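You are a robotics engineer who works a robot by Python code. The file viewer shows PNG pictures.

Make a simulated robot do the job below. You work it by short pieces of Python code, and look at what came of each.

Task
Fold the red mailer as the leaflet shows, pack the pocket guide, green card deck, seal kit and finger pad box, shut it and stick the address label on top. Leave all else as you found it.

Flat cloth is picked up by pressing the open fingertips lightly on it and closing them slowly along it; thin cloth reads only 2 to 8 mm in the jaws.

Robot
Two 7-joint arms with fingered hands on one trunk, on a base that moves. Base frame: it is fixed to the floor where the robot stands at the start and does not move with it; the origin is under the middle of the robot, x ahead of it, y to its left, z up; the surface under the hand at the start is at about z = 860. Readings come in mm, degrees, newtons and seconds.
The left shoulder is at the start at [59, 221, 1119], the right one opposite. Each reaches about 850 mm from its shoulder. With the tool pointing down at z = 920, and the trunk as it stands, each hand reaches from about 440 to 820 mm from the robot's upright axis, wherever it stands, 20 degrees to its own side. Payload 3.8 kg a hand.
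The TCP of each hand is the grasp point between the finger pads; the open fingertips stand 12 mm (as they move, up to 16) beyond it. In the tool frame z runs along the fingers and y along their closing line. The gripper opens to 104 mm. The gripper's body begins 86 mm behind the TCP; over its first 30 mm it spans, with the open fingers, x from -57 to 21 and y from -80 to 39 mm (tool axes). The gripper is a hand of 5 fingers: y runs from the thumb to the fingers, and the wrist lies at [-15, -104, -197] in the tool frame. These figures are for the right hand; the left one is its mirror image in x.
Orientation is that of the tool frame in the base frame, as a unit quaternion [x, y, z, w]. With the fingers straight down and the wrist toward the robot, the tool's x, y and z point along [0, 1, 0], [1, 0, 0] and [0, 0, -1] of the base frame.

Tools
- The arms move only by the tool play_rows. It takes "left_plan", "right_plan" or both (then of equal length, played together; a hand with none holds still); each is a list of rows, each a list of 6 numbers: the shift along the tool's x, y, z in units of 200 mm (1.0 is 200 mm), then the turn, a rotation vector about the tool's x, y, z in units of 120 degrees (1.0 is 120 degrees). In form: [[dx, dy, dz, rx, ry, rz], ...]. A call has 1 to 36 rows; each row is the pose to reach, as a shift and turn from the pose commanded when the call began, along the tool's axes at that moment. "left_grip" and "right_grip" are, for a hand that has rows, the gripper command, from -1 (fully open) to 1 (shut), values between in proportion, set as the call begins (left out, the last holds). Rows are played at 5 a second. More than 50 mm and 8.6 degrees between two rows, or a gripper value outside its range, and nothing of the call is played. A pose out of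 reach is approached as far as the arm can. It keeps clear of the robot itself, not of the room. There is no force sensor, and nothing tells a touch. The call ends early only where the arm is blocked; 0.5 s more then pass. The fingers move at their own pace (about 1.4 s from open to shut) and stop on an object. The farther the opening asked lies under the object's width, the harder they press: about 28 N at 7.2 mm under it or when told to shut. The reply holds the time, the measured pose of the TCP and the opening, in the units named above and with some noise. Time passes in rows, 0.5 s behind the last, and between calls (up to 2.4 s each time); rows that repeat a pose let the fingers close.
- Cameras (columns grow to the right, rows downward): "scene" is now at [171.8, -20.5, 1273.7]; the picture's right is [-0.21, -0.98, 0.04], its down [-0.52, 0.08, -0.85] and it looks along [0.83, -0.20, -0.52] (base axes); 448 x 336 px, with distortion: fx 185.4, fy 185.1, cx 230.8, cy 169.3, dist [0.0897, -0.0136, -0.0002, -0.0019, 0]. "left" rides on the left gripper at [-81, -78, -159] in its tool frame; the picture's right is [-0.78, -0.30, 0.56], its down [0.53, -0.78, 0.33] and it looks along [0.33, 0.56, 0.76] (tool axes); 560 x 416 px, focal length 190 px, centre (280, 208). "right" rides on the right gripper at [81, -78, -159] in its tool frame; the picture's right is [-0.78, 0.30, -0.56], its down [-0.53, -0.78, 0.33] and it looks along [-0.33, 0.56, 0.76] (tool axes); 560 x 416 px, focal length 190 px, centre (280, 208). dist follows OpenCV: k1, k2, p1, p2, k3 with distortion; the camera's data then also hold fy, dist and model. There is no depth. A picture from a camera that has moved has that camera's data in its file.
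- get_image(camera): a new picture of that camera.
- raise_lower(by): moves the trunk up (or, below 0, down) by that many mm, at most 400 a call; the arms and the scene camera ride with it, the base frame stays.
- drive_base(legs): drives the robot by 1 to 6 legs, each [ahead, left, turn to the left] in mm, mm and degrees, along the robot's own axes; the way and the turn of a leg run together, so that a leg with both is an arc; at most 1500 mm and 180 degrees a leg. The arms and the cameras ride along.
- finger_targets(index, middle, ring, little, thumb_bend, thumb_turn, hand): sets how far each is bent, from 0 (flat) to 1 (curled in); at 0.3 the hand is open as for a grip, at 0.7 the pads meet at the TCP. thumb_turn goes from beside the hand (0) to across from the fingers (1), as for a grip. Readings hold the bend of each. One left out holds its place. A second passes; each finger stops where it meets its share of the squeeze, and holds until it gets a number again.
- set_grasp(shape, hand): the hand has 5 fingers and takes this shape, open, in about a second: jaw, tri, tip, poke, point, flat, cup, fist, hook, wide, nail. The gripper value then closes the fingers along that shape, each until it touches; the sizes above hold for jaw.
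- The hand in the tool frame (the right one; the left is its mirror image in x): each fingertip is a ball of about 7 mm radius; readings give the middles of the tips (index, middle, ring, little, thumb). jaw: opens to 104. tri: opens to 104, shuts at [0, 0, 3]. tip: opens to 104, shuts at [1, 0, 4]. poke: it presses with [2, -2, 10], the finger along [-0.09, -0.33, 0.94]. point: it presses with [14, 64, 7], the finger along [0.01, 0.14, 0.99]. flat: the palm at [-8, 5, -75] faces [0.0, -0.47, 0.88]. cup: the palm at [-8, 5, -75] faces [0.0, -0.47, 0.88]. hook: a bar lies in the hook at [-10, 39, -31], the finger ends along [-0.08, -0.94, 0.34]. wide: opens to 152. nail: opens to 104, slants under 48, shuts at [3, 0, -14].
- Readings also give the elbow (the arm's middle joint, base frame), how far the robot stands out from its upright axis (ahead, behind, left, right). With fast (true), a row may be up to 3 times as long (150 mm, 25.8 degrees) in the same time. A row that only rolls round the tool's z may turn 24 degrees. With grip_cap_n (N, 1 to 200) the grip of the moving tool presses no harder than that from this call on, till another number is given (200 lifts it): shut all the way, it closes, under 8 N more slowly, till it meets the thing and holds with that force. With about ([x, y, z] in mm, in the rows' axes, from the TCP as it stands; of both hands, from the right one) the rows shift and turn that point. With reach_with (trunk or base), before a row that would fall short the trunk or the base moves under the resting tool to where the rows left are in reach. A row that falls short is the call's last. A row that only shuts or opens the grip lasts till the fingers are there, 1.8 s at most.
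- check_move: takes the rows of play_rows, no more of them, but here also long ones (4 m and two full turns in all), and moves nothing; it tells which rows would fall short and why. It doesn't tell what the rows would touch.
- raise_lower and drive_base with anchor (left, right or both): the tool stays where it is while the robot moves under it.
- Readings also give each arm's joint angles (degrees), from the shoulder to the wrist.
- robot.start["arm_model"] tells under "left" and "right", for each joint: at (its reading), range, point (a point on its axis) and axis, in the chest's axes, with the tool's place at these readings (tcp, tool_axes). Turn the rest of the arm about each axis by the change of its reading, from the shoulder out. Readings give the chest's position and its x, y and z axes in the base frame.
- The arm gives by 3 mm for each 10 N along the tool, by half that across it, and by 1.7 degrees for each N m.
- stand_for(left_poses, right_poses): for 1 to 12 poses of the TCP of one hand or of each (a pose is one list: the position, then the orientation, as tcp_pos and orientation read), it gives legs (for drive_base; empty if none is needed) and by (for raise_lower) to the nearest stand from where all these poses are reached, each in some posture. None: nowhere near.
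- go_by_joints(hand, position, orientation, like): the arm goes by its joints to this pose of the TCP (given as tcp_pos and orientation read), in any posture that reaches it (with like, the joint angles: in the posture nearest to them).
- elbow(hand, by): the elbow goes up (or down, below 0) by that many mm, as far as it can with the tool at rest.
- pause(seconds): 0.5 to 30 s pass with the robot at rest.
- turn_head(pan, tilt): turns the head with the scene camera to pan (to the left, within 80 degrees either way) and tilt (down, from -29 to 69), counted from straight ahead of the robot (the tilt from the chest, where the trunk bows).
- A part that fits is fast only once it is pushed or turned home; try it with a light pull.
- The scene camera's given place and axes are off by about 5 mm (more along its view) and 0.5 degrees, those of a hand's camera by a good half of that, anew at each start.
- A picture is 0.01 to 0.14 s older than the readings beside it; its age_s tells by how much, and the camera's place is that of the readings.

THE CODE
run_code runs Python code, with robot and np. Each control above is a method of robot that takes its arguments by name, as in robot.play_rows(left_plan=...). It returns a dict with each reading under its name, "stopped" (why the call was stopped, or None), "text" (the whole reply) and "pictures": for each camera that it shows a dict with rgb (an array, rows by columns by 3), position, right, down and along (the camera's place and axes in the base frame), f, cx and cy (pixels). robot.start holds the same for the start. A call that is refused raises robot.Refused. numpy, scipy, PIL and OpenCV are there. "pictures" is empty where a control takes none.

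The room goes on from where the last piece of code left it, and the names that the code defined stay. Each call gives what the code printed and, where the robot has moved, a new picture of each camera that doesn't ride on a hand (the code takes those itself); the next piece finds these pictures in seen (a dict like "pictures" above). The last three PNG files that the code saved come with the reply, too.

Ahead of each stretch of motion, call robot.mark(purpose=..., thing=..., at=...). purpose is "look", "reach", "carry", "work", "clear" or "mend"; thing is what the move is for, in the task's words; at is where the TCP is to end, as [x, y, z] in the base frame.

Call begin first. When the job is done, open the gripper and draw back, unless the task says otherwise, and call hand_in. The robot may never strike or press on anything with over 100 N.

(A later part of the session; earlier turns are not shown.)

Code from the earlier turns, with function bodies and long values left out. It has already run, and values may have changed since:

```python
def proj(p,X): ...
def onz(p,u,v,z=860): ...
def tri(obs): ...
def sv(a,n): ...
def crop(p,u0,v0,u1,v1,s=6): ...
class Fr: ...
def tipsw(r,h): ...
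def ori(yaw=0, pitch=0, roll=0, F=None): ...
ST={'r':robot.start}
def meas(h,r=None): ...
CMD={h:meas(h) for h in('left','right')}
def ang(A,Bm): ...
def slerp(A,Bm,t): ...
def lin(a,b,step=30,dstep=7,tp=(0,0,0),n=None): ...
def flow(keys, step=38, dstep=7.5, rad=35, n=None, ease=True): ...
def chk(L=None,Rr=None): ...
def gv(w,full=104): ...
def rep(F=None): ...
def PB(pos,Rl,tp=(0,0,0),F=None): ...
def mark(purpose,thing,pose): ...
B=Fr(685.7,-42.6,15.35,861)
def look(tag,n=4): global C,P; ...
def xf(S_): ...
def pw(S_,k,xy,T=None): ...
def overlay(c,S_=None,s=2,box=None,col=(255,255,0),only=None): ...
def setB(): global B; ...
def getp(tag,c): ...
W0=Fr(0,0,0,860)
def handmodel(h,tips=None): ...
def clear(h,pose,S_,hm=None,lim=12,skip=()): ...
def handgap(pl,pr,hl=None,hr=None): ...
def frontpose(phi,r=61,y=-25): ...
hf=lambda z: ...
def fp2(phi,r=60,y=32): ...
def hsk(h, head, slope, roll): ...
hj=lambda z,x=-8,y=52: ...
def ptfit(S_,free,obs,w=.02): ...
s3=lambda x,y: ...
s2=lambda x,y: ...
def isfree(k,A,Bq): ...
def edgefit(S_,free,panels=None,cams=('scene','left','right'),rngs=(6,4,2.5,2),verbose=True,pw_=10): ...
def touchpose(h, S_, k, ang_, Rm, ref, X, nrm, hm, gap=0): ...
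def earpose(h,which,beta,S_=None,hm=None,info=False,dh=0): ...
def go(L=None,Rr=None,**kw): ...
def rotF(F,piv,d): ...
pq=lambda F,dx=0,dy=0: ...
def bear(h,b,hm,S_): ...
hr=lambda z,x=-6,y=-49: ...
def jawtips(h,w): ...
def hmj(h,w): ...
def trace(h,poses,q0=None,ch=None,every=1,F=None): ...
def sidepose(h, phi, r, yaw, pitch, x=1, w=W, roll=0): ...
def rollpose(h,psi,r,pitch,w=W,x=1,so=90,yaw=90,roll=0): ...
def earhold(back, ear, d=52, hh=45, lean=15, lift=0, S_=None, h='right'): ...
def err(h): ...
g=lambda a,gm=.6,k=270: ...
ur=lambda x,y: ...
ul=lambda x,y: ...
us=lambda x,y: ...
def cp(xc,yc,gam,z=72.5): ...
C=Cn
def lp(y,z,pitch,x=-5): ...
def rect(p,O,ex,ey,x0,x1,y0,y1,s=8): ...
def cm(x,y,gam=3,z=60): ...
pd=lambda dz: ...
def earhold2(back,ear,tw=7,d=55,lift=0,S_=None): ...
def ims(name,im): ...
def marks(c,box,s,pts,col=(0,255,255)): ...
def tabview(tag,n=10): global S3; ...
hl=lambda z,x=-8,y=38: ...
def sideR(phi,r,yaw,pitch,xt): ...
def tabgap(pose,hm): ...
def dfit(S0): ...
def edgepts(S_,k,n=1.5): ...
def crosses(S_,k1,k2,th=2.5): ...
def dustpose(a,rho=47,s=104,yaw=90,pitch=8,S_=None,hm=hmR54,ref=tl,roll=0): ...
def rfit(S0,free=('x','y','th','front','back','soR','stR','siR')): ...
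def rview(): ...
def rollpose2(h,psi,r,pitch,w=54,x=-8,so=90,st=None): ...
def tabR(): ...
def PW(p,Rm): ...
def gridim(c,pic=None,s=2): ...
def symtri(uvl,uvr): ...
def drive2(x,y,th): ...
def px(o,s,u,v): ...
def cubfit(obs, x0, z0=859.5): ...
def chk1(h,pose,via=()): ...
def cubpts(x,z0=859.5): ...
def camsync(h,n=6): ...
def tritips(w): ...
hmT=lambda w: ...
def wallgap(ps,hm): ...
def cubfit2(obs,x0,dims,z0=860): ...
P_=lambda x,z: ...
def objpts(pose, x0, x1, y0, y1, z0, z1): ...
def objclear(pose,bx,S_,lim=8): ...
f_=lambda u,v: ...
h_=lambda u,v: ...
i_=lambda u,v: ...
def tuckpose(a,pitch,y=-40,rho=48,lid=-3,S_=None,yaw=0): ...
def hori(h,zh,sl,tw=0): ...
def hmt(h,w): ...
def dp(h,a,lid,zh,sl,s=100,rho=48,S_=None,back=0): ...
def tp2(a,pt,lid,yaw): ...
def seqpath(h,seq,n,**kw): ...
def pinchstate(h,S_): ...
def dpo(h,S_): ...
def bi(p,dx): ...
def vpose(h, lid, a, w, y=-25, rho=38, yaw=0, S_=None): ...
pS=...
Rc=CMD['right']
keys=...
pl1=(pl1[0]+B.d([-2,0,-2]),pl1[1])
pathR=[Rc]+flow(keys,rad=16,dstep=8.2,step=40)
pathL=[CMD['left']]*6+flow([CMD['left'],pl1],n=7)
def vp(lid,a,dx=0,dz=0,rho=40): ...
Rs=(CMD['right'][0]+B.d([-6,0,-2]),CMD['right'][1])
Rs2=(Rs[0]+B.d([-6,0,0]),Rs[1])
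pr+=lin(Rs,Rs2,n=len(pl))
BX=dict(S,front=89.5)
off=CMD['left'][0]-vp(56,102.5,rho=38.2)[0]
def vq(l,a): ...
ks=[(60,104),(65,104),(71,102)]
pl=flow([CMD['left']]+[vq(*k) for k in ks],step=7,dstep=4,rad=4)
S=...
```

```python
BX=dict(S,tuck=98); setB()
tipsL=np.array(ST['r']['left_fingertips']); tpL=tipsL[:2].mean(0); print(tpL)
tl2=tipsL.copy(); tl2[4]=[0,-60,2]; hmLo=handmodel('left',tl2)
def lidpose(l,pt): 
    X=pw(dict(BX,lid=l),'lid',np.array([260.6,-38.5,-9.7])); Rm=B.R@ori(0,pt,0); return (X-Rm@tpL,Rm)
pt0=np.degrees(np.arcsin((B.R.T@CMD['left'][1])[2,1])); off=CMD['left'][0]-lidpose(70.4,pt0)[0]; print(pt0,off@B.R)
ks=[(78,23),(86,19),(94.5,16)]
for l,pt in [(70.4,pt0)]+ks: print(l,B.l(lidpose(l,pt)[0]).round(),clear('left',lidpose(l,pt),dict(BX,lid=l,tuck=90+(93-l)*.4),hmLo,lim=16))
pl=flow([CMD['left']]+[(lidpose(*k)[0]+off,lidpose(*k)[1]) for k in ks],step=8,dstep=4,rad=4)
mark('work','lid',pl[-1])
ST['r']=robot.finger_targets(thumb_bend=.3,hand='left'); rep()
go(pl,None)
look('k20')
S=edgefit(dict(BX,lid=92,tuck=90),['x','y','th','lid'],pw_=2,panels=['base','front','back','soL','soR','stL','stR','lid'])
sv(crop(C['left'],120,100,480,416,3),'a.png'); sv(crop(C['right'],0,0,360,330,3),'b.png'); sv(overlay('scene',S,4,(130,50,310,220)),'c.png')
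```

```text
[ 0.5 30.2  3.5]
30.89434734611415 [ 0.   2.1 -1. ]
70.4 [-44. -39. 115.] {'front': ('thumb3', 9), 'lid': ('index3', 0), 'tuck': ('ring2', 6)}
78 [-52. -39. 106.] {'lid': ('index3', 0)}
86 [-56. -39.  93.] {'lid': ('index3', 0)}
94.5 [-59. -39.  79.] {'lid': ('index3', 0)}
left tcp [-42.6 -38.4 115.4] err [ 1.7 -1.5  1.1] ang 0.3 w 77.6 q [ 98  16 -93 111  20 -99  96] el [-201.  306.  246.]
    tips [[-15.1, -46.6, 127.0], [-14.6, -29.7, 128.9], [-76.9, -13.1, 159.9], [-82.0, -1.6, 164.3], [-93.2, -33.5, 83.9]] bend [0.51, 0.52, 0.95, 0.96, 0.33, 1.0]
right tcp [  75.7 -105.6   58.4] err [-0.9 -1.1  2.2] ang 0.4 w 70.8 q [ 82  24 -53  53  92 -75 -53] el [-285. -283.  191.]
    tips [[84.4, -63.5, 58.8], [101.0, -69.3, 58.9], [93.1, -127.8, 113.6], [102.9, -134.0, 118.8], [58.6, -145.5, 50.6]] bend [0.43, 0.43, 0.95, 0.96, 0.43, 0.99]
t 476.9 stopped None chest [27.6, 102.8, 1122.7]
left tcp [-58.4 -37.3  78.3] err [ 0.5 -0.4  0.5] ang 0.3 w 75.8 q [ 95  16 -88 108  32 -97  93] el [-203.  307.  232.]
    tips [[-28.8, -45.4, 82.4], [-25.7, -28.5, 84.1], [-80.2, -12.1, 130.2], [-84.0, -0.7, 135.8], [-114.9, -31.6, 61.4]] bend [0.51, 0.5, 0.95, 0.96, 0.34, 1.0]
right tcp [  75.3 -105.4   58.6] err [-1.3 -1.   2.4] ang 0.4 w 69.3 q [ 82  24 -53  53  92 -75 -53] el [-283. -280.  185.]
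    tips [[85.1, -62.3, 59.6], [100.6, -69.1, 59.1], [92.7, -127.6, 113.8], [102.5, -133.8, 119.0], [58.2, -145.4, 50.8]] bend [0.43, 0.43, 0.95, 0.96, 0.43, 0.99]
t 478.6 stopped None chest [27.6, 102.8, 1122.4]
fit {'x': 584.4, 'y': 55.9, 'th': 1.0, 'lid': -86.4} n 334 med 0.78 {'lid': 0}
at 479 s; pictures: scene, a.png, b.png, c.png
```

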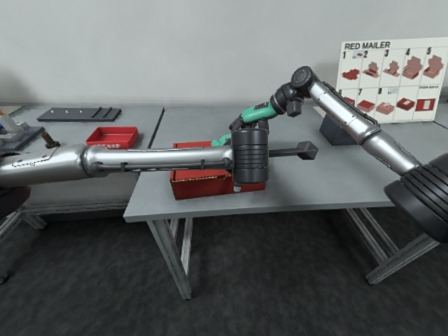

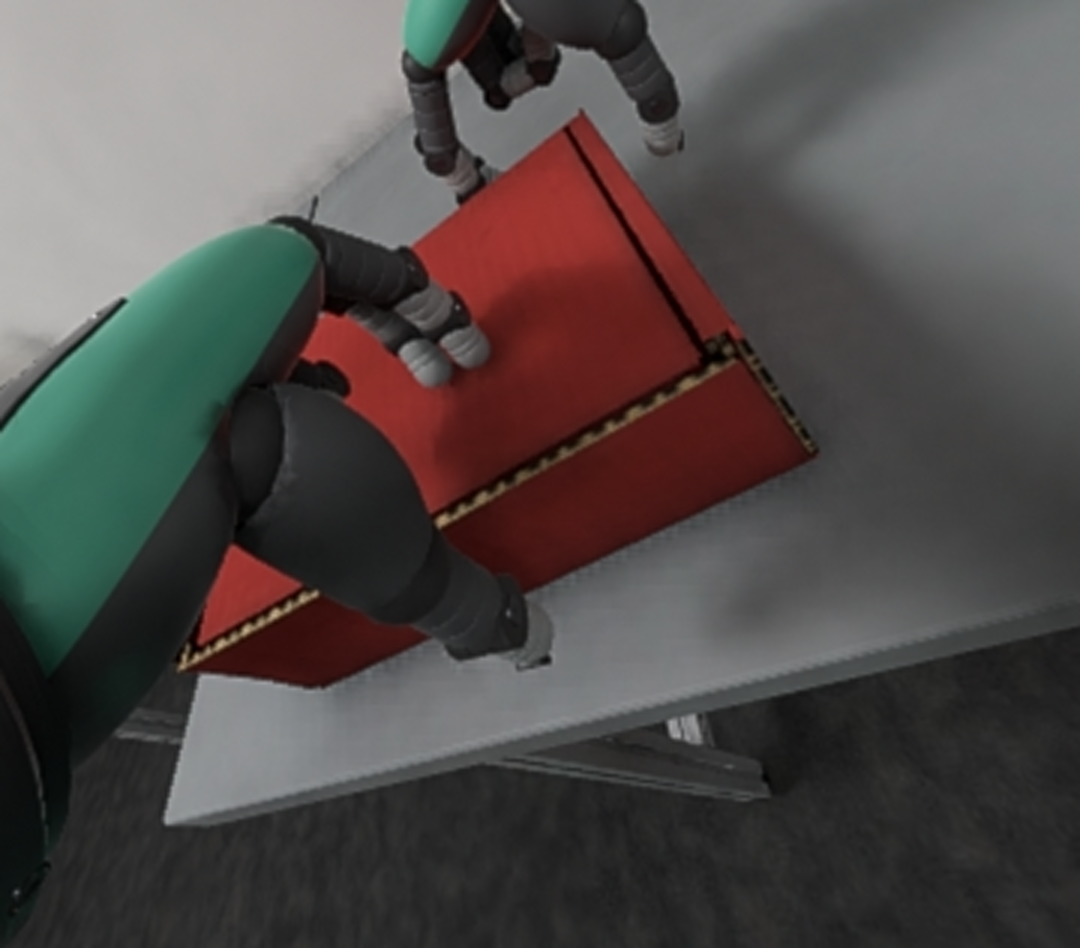

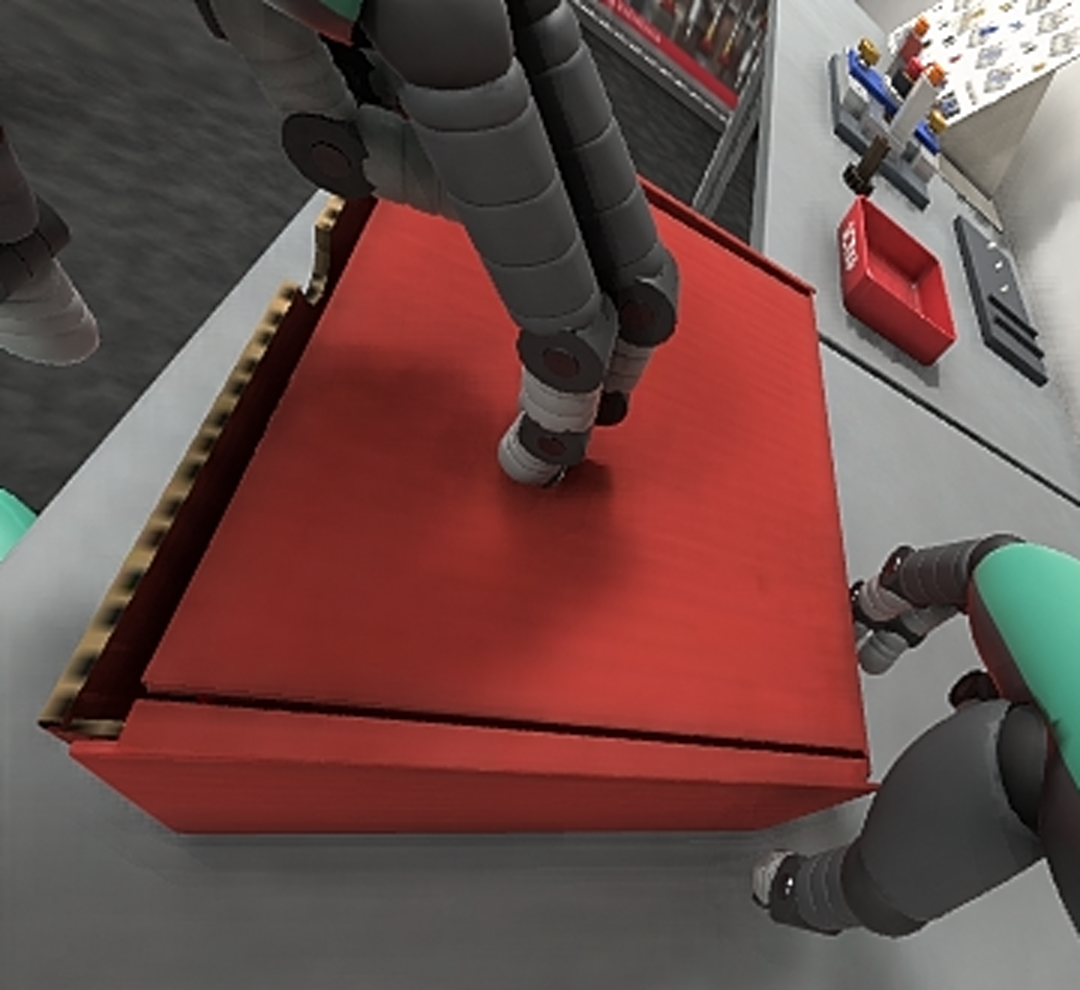

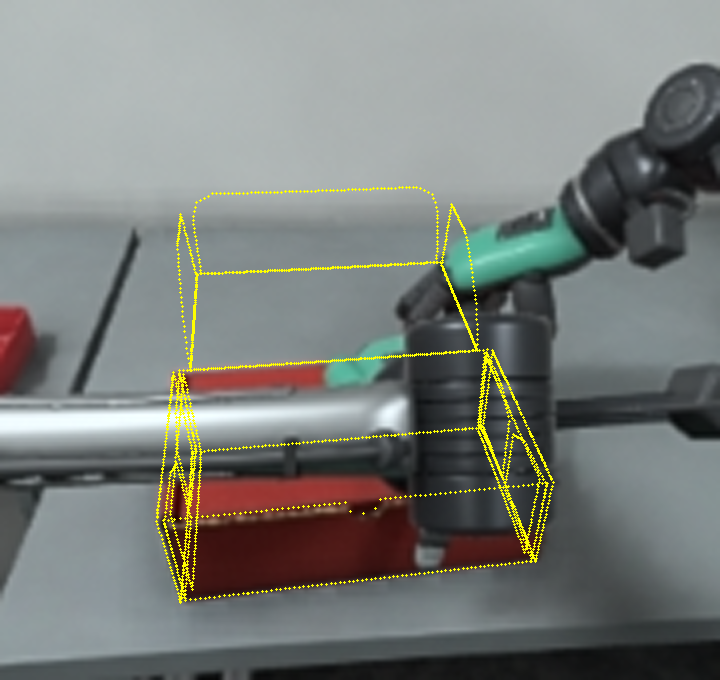

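```python
BX=dict(S,lid=94,tuck=90,front=86.5); setB()
L0=CMD['left']; L1=(L0[0]+[0,0,24],L0[1])
mark('clear','lid',L1)
go([L0]*5+flow([L0,L1],step=7),None)
look('k21')
sv(crop(C['left'],120,100,480,416,3),'a.png'); sv(crop(C['right'],0,0,360,330,3),'b.png')
```

```text
left tcp [-56.1 -40.1 104.6] err [ 3.  -1.5  2.8] ang 0.3 w 75.7 q [ 97  16 -86 107  35 -98  91] el [-205.  296.  246.]
    tips [[-26.4, -47.8, 108.7], [-24.8, -30.0, 109.3], [-78.2, -15.3, 156.5], [-82.2, -3.9, 162.1], [-112.7, -35.3, 87.7]] bend [0.51, 0.52, 0.95, 0.96, 0.34, 1.0]
right tcp [  76.3 -105.1   58.5] err [-1.3 -1.   2.3] ang 0.4 w 69.3 q [ 82  24 -53  53  92 -75 -53] el [-280. -288.  191.]
    tips [[85.4, -61.8, 59.5], [101.0, -68.4, 59.0], [94.0, -127.0, 113.7], [103.9, -133.1, 118.9], [59.7, -145.3, 50.7]] bend [0.43, 0.43, 0.95, 0.96, 0.43, 0.99]
t 481.3 stopped None chest [27.5, 102.0, 1124.1]
at 481 s; pictures: scene, a.png, b.png
```

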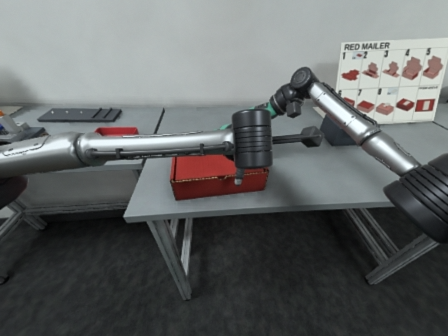

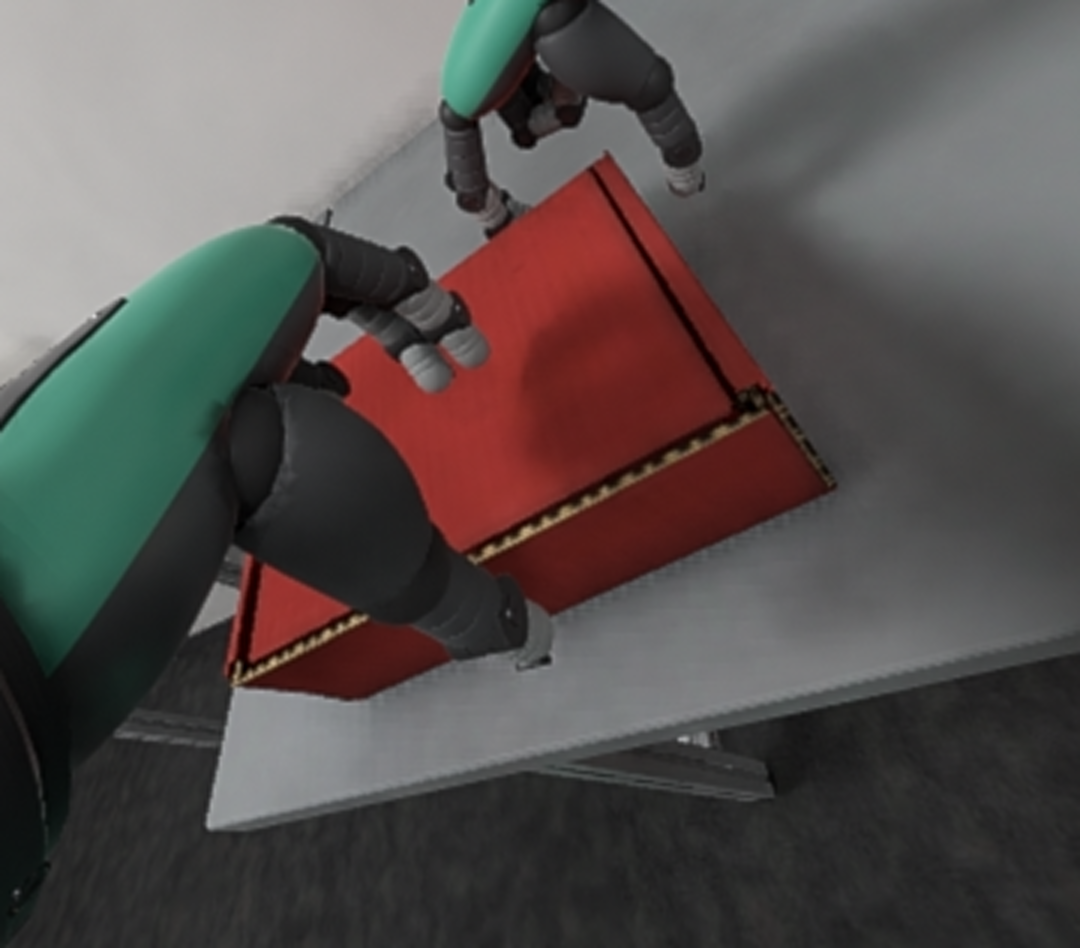

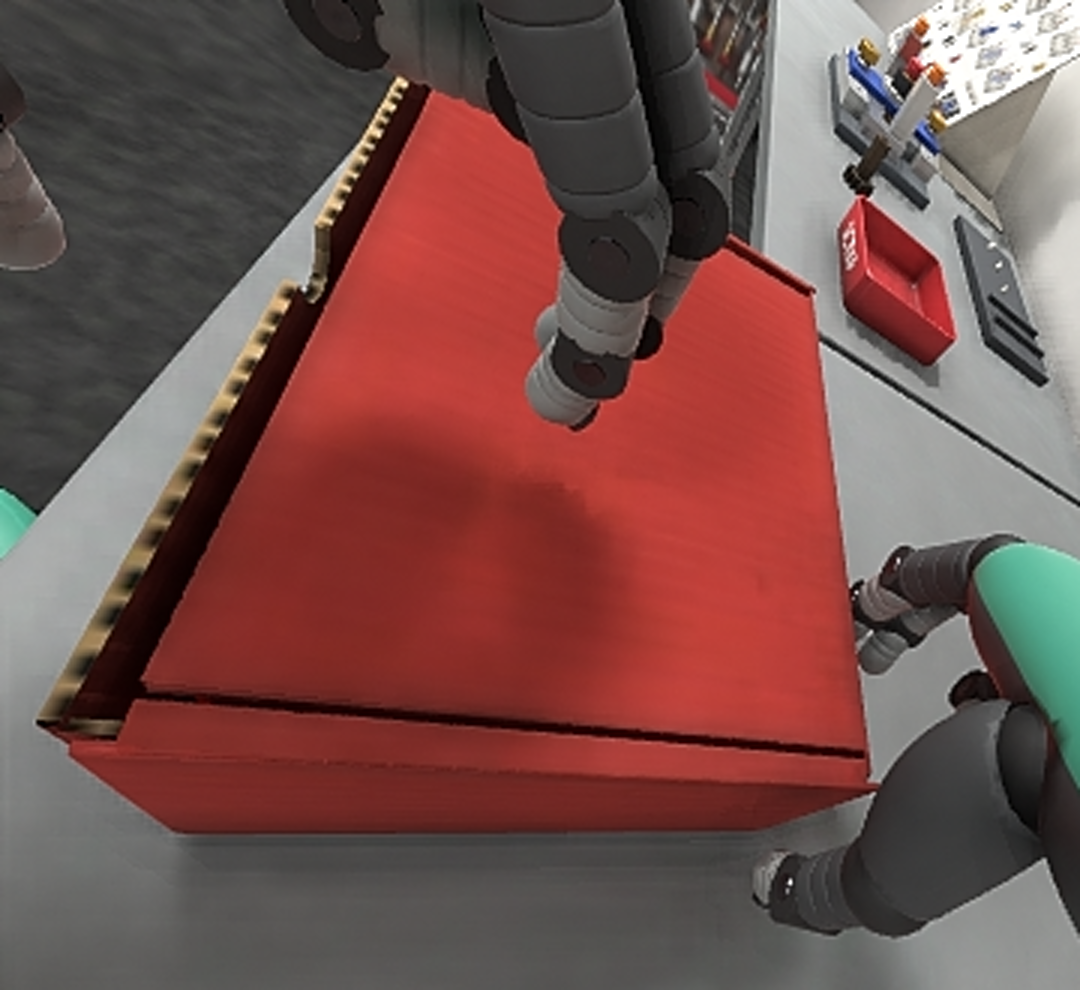

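```python
pa=getp('k9','right'); pb=getp('k12','right'); pc=getp('k2','right')
sv(crop(pa,380,0,560,150,6),'a.png'); sv(crop(pb,340,50,460,160,8),'b.png'); sv(crop(pc,310,305,400,400,9),'c.png')
for p in (pa,pb,pc): print(p['position'].round())
```

```text
[ 472. -223. 1168.]
[ 463. -103. 1143.]
[ 537.  106. 1258.]
at 481 s; pictures: a.png, b.png, c.png
```

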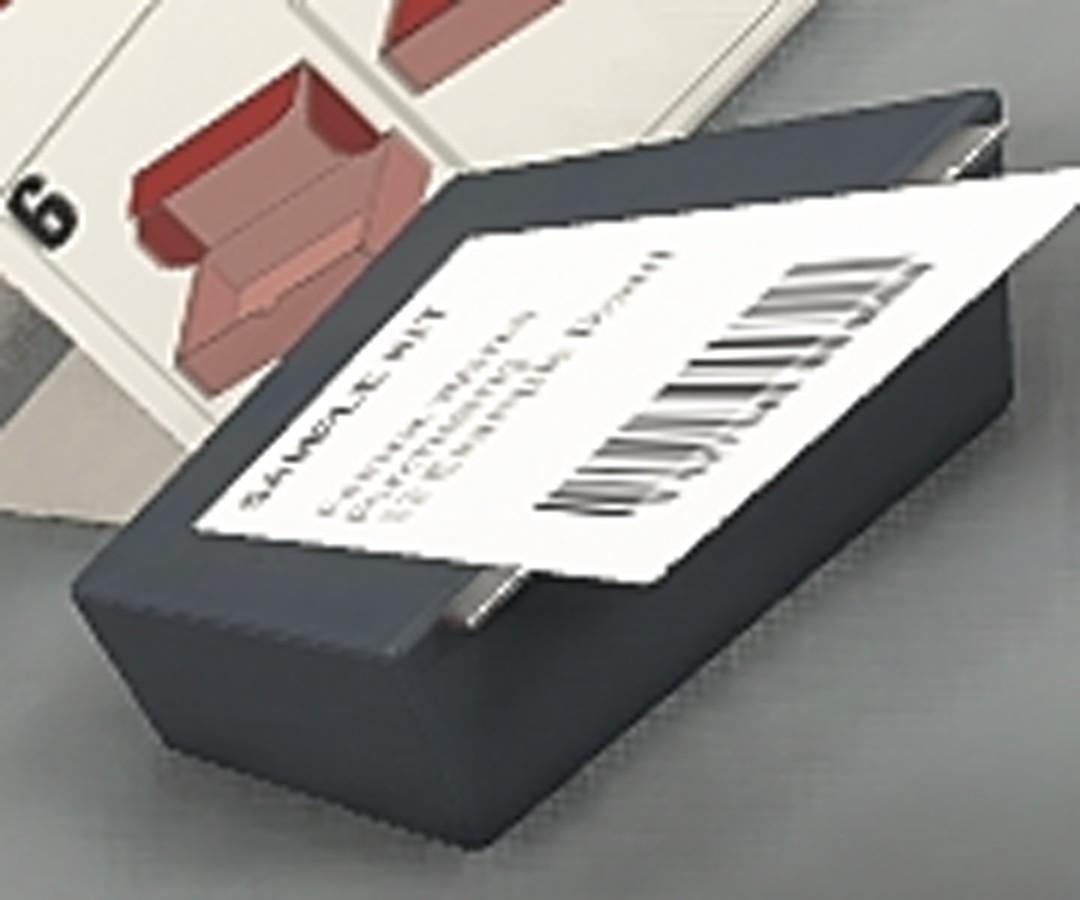

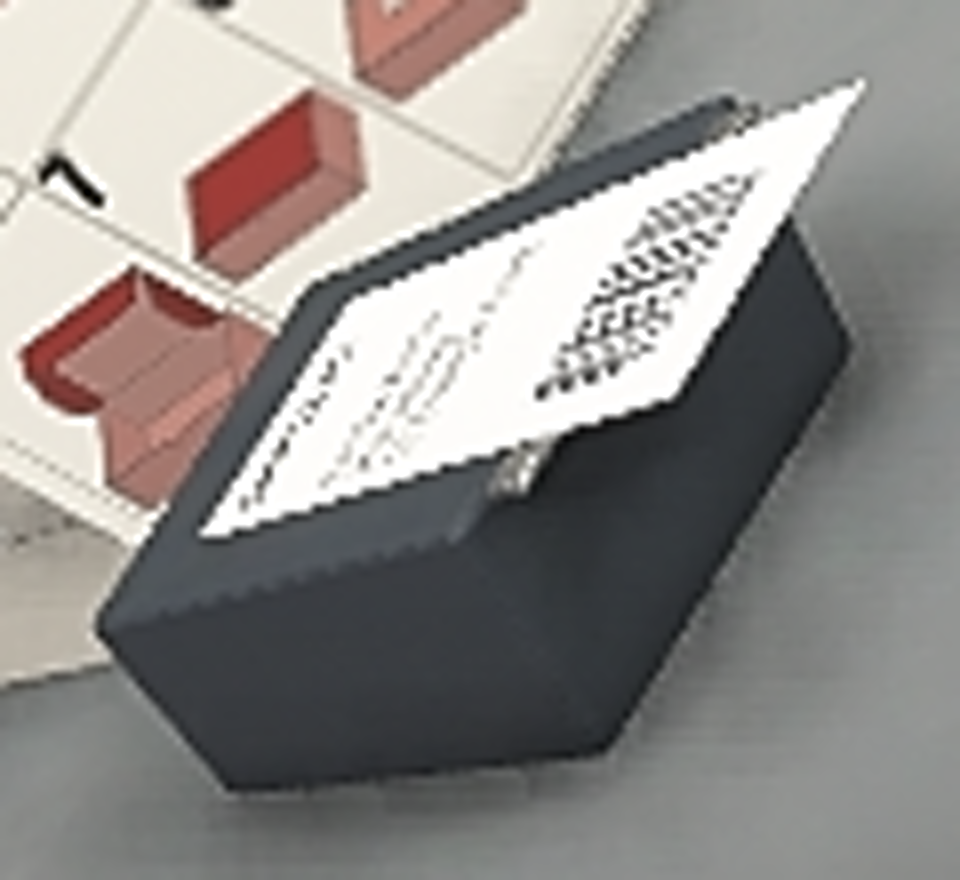

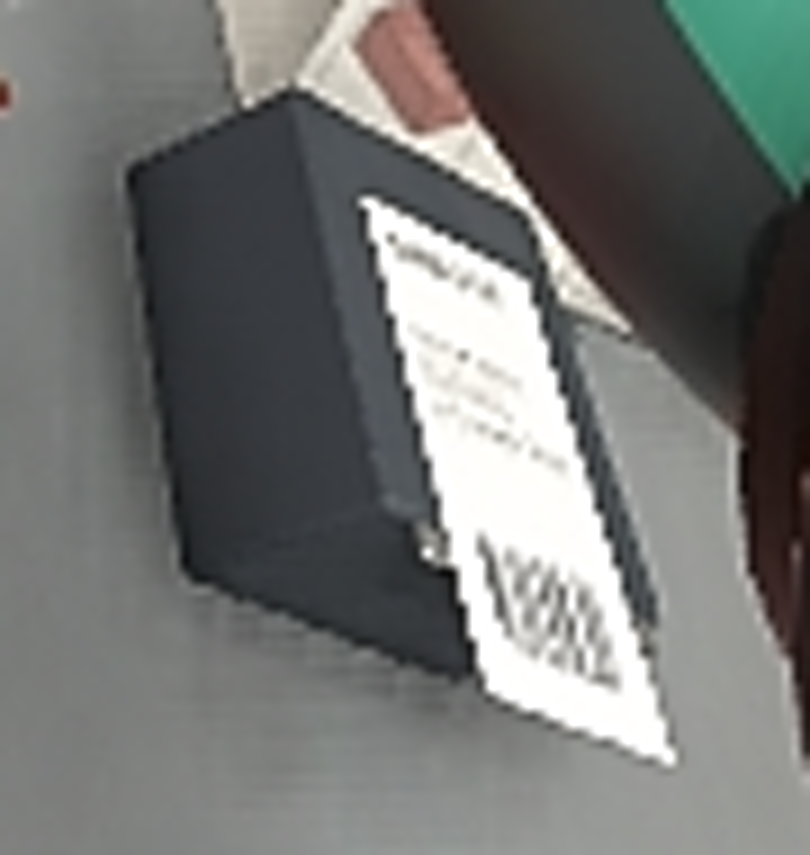

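```python
A_=lambda u,v:(pa,*px((380,0),6,u,v)); B_=lambda u,v:(pb,*px((340,50),8,u,v)); C_=lambda u,v:(pc,*px((310,305),9,u,v))
pts={'lab back-left':[A_(190,528),B_(196,538),C_(358,196)],'lab back-right':[A_(470,238),B_(345,298),C_(527,274)],
'lab front-left':[A_(655,584),B_(675,400),C_(484,692)],'lab front-right':[B_(868,74),C_(680,770)],
'top back-left':[A_(70,592),B_(94,626),C_(294,88)],'top front-left':[A_(392,657),B_(458,540),C_(386,506)],
'bot front-left':[A_(478,852),B_(605,753),C_(186,575)],'bot front-right':[A_(1014,402),B_(852,348)],'top front-right':[A_(1000,88),B_(733,92)],
'bot back-left':[A_(168,746),B_(226,793),C_(126,172)],'bar left':[A_(470,628),B_(522,492),C_(438,562)]}
LB={}
for k,o in pts.items():
    X,e=tri(o); LB[k]=X; print(k,X.round(1),np.array(e).tolist())
for c in('bot front-left','bot front-right','bot back-left'):
    print(c,[onz(*o).round(1).tolist() for o in pts[c]])
ps=getp('k10','scene'); sv(crop(ps,310,100,390,160,10),'a.png')
pl_=getp('k5','left'); sv(crop(pl_,140,70,210,150,10),'b.png')
```

```text
lab back-left [ 769.8 -390.8  937.6] [[-0.0, 0.3], [0.4, 0.9], [0.9, -0.3]]
lab back-right [ 765.1 -466.2  939. ] [[-0.6, -0.8], [0.4, 0.7], [0.2, 0.2]]
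lab front-left [ 656.3 -386.6  936. ] [[-0.2, 0.2], [0.4, 0.3], [0.3, -0.2]]
lab front-right [ 649.4 -456.6  941. ] [[0.0, 0.4], [0.3, -0.0]]
top back-left [ 795.7 -372.5  935.5] [[-0.1, -0.4], [0.1, 0.7], [0.3, 0.0]]
top front-left [ 690.4 -366.9  934.7] [[-0.1, 0.4], [0.4, 0.1], [0.3, -0.3]]
bot front-left [ 689.6 -365.6  866.1] [[0.1, 0.1], [0.2, 0.5], [0.4, -0.2]]
bot front-right [ 682.7 -479.8  867.1] [[-0.5, -0.1], [0.3, -0.0]]
top front-right [ 681.4 -478.8  938.2] [[-0.4, -0.0], [0.2, -0.0]]
bot back-left [ 795.3 -370.9  866.4] [[-0.3, 0.3], [0.7, 0.6], [0.6, -0.5]]
bar left [ 678.1 -372.8  939.1] [[-0.6, -0.2], [0.1, -0.9], [-0.6, 0.2]]
bot front-left [[694.2, -368.6, 860.0], [695.5, -372.7, 860.0], [691.3, -371.5, 860.0]]
bot front-right [[687.1, -485.7, 860.0], [689.0, -489.7, 860.0]]
bot back-left [[802.1, -374.7, 860.0], [806.4, -379.3, 860.0], [797.4, -375.4, 860.0]]
at 481 s; pictures: a.png, b.png
```

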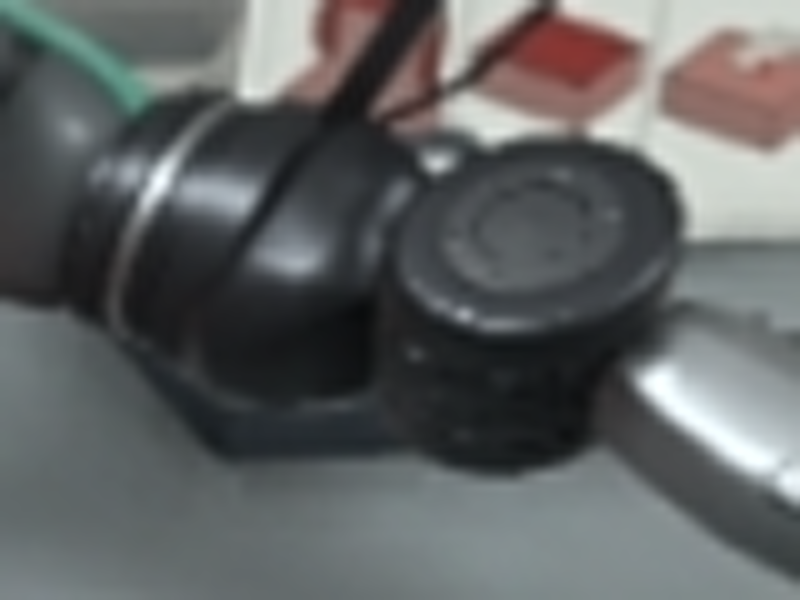

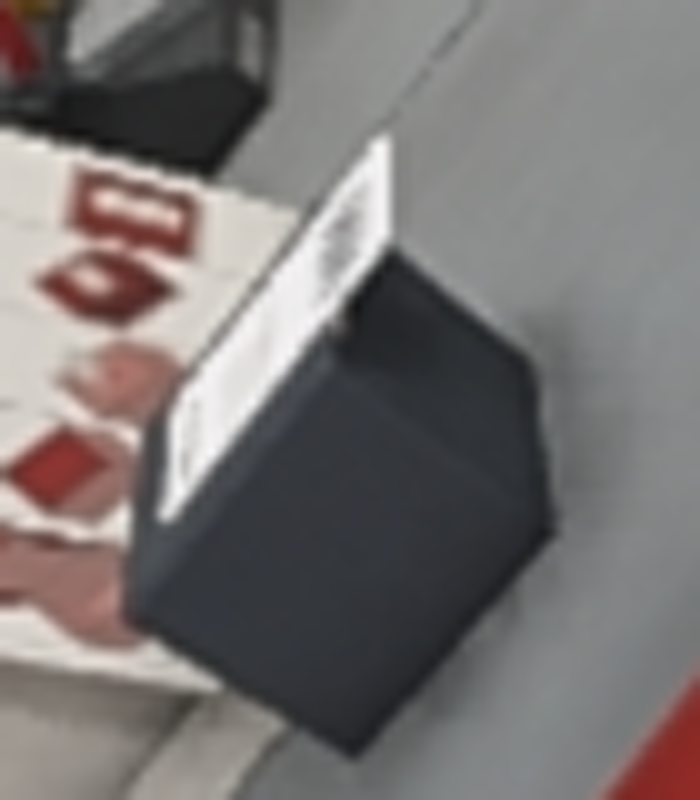

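```python
LF=Fr(657,-426.5,-3,932)   # origin: middle of the label's front edge
def dispclear(pose,hm,F=None):
    F=F or LF; X=F.l(pose[0]+hm[0]@pose[1].T); out={}
    for nm,lo,hi in(('disp',(33,-58,-72),(142,58,-1)),('bar',(25,-50,-5),(33,50,-1)),('label',(0,-38,-.5),(115,38,.5))):
        d=np.linalg.norm(np.maximum(0,np.maximum(np.array(lo)-X,X-np.array(hi))),axis=1)-hm[1]; i=d.argmin()
        if d[i]<20: out[nm]=(hm[2][i],round(float(d[i])))
    return out
Rl=ori(0,60,0); pin=PB([16,0,0],Rl,tp=(0,0,4),F=LF); prel=PB([-26,0,4],Rl,tp=(0,0,4),F=LF)
hm=hmt('right',36)
print(dispclear(pin,hm),dispclear(pin,hmt('right',2)),clear('right',pin,BX,hm,lim=30))
Rc=CMD['right']
keys=[Rc,(Rc[0]+B.d([14,-12,40]),Rc[1]),(np.array([650,-200,1000.]),slerp(Rc[1],prel[1],.42)),(np.array([608,-370,965.]),slerp(Rc[1],prel[1],.9)),prel]
pathR=flow(keys,rad=35,dstep=8,step=42)
Lw=PB([20,125,135],ori(-65,8,0)); Lc=CMD['left']
pathL=flow([Lc,(Lc[0]+B.d([0,20,30]),slerp(Lc[1],Lw[1],.1)),Lw],n=len(pathR))
for a,b in zip(pathL,pathR): print(b[0].round(),clear('right',b,BX,hm,lim=10),dispclear(b,hm),clear('left',a,BX,lim=10),handgap(a,b,None,hm))
q=trace('right',pathR+[pin],every=3,F=W0); q=trace('left',pathL,every=4)
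chk(pathL,pathR)
```

```text
{'disp': ('middle3', 15), 'bar': ('index3', 15), 'label': ('thumb3', 9)} {'disp': ('index3', 8), 'bar': ('index3', 2), 'label': ('thumb3', -5)} {}
[670. -52. 932.] {'back': ('index3', -4), 'lid': ('index3', -2), 'beR': ('thumb3', 4), 'soR': ('thumb3', 1), 'stR': ('thumb3', 3)} {} {} ('palm', 'cam', 97)
[674. -72. 958.] {} {} {} ('index2', 'index1', 120)
[ 669. -102.  970.] {} {} {} ('index2', 'index1', 139)
[ 664. -132.  979.] {} {} {} ('index2', 'index1', 164)
[ 658. -161.  988.] {} {} {} ('index2', 'index1', 195)
[ 652. -191.  996.] {} {} {} ('index1', 'index1', 230)
[ 645. -221.  995.] {} {} {} ('index1', 'index2', 268)
[ 637. -252.  989.] {} {} {} ('index2', 'index2', 308)
[ 630. -283.  983.] {} {} {} ('index2', 'index2', 350)
[ 622. -314.  977.] {} {} {} ('index2', 'cam', 384)
[ 614. -345.  970.] {} {} {} ('index2', 'cam', 411)
[ 614. -380.  959.] {} {} {} ('index2', 'cam', 438)
[ 622. -410.  946.] {} {} {} ('index2', 'cam', 462)
[ 628. -425.  938.] {} {} {} ('index2', 'cam', 475)
0 [670. -52.  72.] [ 85  22 -53  49  92 -76 -54] e 0.0 el [ 318. -229.  200.]
3 [ 664. -132.  119.] [ 75  41 -44  72  92 -65 -43] e 0.0 el [ 259. -311.  177.]
6 [ 645. -221.  135.] [ 54  57 -28  90  90 -44 -35] e 0.0 el [ 172. -367.  151.]
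9 [ 622. -314.  117.] [ 23  63  -7  98  91 -18 -33] e 0.0 el [  90. -384.  132.]
12 [ 622. -410.   86.] [ 17  38  14  89  96 -18 -59] e 0.0 el [  94. -311.   38.]
14 [ 670. -427.   74.] [ 32  27  18  74  94 -25 -72] e 0.0 el [ 163. -271.   31.]
0 [-59. -32. 112.] [102  19 -89 110  40 -94  92] e 0.0 el [-207.  315.  268.]
4 [-38.  20. 133.] [102  38 -85 116  49 -73  67] e 0.0 el [-236.  406.  270.]
8 [-10.  70. 134.] [ 94  49 -75 109  69 -58  26] e 0.0 el [-265.  453.  243.]
12 [ 17. 119. 135.] [ 87  48 -63  93  94 -64 -17] e 0.0 el [-267.  452.  222.]
13 [ 20. 125. 135.] [ 86  47 -61  90  96 -66 -21] e 0.0 el [-265.  449.  218.]
CHECK every row is in reach
left fingertips at the last pose, as now bent (base frame): [[610.0, 149.0, 997.0], [626.0, 156.0, 997.0], [620.0, 204.0, 1051.0], [629.0, 211.0, 1057.0], [583.0, 235.0, 988.0]]
right fingertips at the last pose, as now bent (base frame): [[651.0, -418.0, 974.0], [651.0, -436.0, 973.0], [573.0, -448.0, 960.0], [567.0, -459.0, 962.0], [607.0, -424.0, 899.0]]
at 481 s; pictures: scene
```

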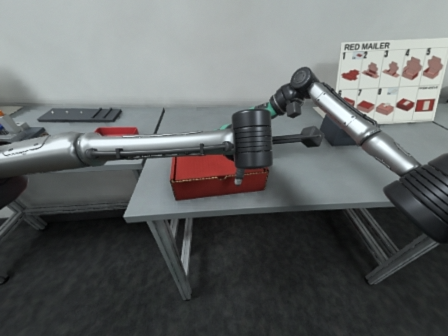

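```python
keys[1]=(Rc[0]+B.d([22,-10,38]),Rc[1])
pathR=flow(keys,rad=30,dstep=8,step=42); pathL=flow([Lc,(Lc[0]+B.d([0,20,30]),slerp(Lc[1],Lw[1],.1)),Lw],n=len(pathR))
hm=hmt('right',72)
for b in pathR:
    c=dict(clear('right',b,BX,hm,lim=8),**dispclear(b,hm))
    if c: print(b[0].round(),c)
mark('reach','address label',prel)
go(pathL,pathR,lg=gv(60))
look('k22')
cor4=lambda F:[F.w(x) for x in([0,37.5,0],[0,-37.5,0],[115,-37.5,0],[115,37.5,0],[25,50,0],[25,-50,0])]
sv(marks('right',(130,100,430,350),4,cor4(LF),(0,255,0)),'a.png'); sv(marks('scene',(290,90,410,190),8,cor4(LF),(0,255,0)),'b.png'); sv(crop(C['left'],0,0,560,416,2),'c.png')
```

```text
[673. -51. 931.] {'back': ('index3', 6), 'lid': ('index3', 7)}
left tcp [ 21.7 123.5 135.6] err [ 1.7 -1.5  0.6] ang 0.3 w 60.8 q [ 93  48 -71  90 102 -62 -22] el [-265.  455.  242.]
    tips [[28.8, 85.8, 136.7], [45.4, 93.0, 136.7], [38.5, 146.9, 188.9], [48.6, 153.5, 194.7], [6.3, 157.5, 127.8]] bend [0.47, 0.47, 0.95, 0.96, 0.46, 1.0]
right tcp [  33.5 -483.8   79.5] err [-0.8 -2.2  1.5] ang 0.2 w 69.3 q [ 19  40  12  84 110 -15 -71] el [-493. -364.   42.]
    tips [[58.9, -477.1, 115.0], [58.2, -494.0, 114.8], [-20.4, -505.0, 101.4], [-26.4, -516.1, 103.1], [14.1, -482.8, 39.8]] bend [0.43, 0.43, 0.95, 0.96, 0.43, 0.99]
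t 484.5 stopped None chest [27.5, 102.1, 1123.7]
at 485 s; pictures: scene, a.png, b.png, c.png
```

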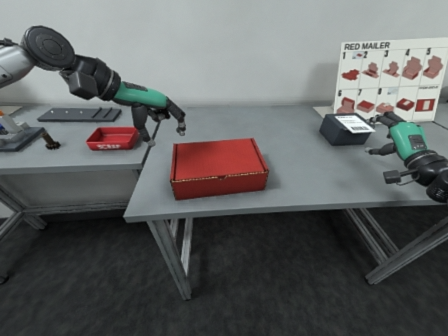

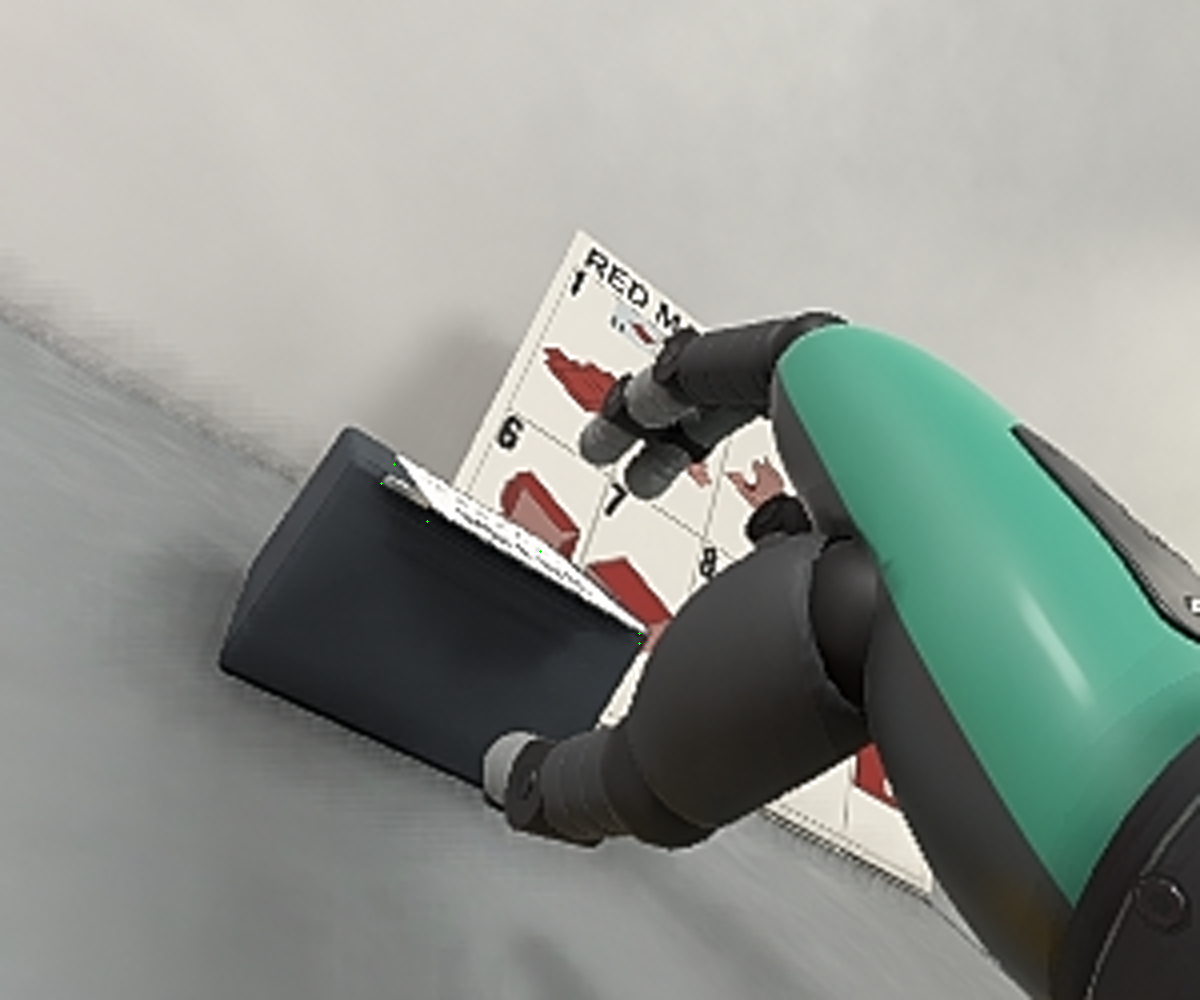

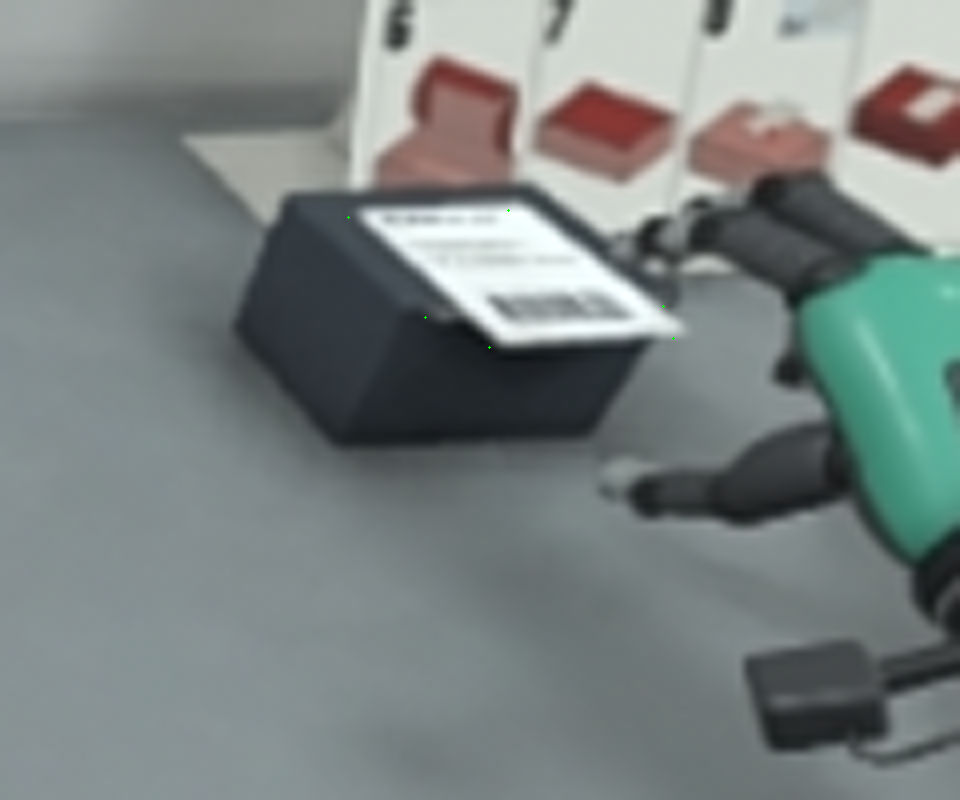

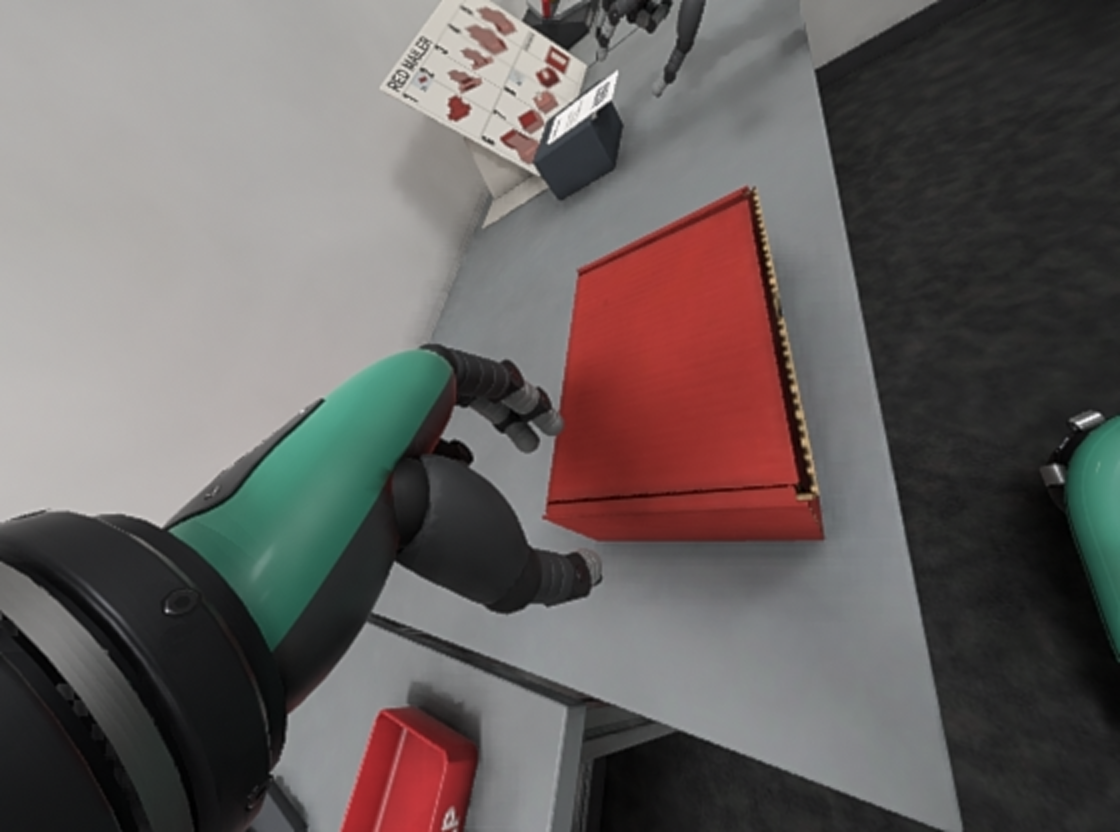

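```python
pr_=C['right']; psn=C['scene']
D_=lambda u,v:(pr_,*px((130,100),4,u,v)); E_=lambda u,v:(psn,*px((290,90),8,u,v))
for k,ex in(('lab front-left',[D_(433,510),E_(503,346)]),('lab front-right',[D_(649,635),E_(688,332)]),('lab back-left',[D_(393,454),E_(358,208)]),('bot front-left',[D_(220,668),E_(340,446)]),('bar left',[D_(384,479)])):
    X,e=tri(pts[k]+ex); print(k,X.round(1),LF.l(X).round(1),np.array(e).tolist())
    if len(ex)>1: X,e=tri(ex); print('    two new',X.round(1),LF.l(X).round(1),np.array(e).tolist())
tw=tipsw(ST['r'],'right')
print('tips px (x4)',((proj(pr_,tw)-[130,100]+.5)*4).round().tolist(),'scene',((proj(psn,tw)-[290,90]+.5)*8).round().tolist())
```

```text
lab front-left [ 656.3 -388.2  935.3] [-2.7 38.2  3.3] [[1.3, -0.6], [1.0, -0.1], [0.5, 0.0], [-0.0, 0.4], [-0.9, -0.3]]
    two new [ 651.7 -387.1  936.5] [-7.4 39.1  4.5] [[0.5, -0.2], [-0.2, 0.1]]
lab front-right [ 651.9 -463.8  936.7] [ -3.2 -37.5   4.7] [[1.2, 0.1], [-0.0, -0.6], [0.6, -0.4], [-0.3, 0.0]]
    two new [ 652.  -464.1  936.3] [ -3.  -37.8   4.3] [[0.5, -0.0], [-0.3, 0.1]]
lab back-left [ 770.5 -392.2  937. ] [111.5  40.1   5. ] [[0.6, -0.3], [0.7, 0.7], [0.9, -0.4], [0.8, -0.5], [-0.9, 0.4]]
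    two new [ 769.4 -392.7  937.4] [110.4  39.7   5.4] [[1.2, -0.5], [-0.5, 0.4]]
bot front-left [ 690.9 -369.1  863.4] [ 30.8  59.1 -68.6] [[1.9, -1.0], [1.0, -0.0], [0.4, -0.3], [-0.0, -0.7], [-1.0, 0.1]]
    two new [ 687.  -369.4  865.2] [ 27.   58.6 -66.8] [[0.8, -0.6], [-0.2, 0.2]]
bar left [ 680.7 -376.7  935.3] [21.1 51.   3.3] [[1.1, -1.1], [0.7, -0.6], [-1.3, -0.5], [0.3, -1.2]]
tips px (x4) [[608.0, 450.0], [652.0, 481.0], [833.0, 639.0], [892.0, 666.0], [528.0, 780.0]] scene [[633.0, 251.0], [676.0, 249.0], [851.0, 386.0], [899.0, 389.0], [624.0, 478.0]]
at 485 s; pictures: none, as the robot has not moved
```

```python
LF=Fr(654.5,-426,-3,934)
pin=PB([15,0,0],ori(0,63,0),tp=(0,0,4),F=LF); pin=(pin[0]-(meas('right')[0]-CMD['right'][0])*.7,pin[1])
mark('reach','address label',pin)
go(None,flow([CMD['right'],pin],step=10),rg=gv(30),quiet=True)
print(LF.l(tipsw(ST['r'],'right')).round(1).tolist(),ST['r']['right_grip_width'])
look('k23')
sv(crop(C['right'],190,150,370,300,6),'a.png'); sv(crop(C['scene'],290,90,410,190,8),'b.png'); sv(crop(C['left'],250,0,370,110,8),'c.png')
```

```text
[[22.3, 9.6, 16.9], [22.7, -8.3, 16.9], [-42.9, -24.7, 20.0], [-48.9, -35.5, 21.6], [4.1, 0.7, -15.4]] 28.4
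at 486 s; pictures: scene, a.png, b.png, c.png
```

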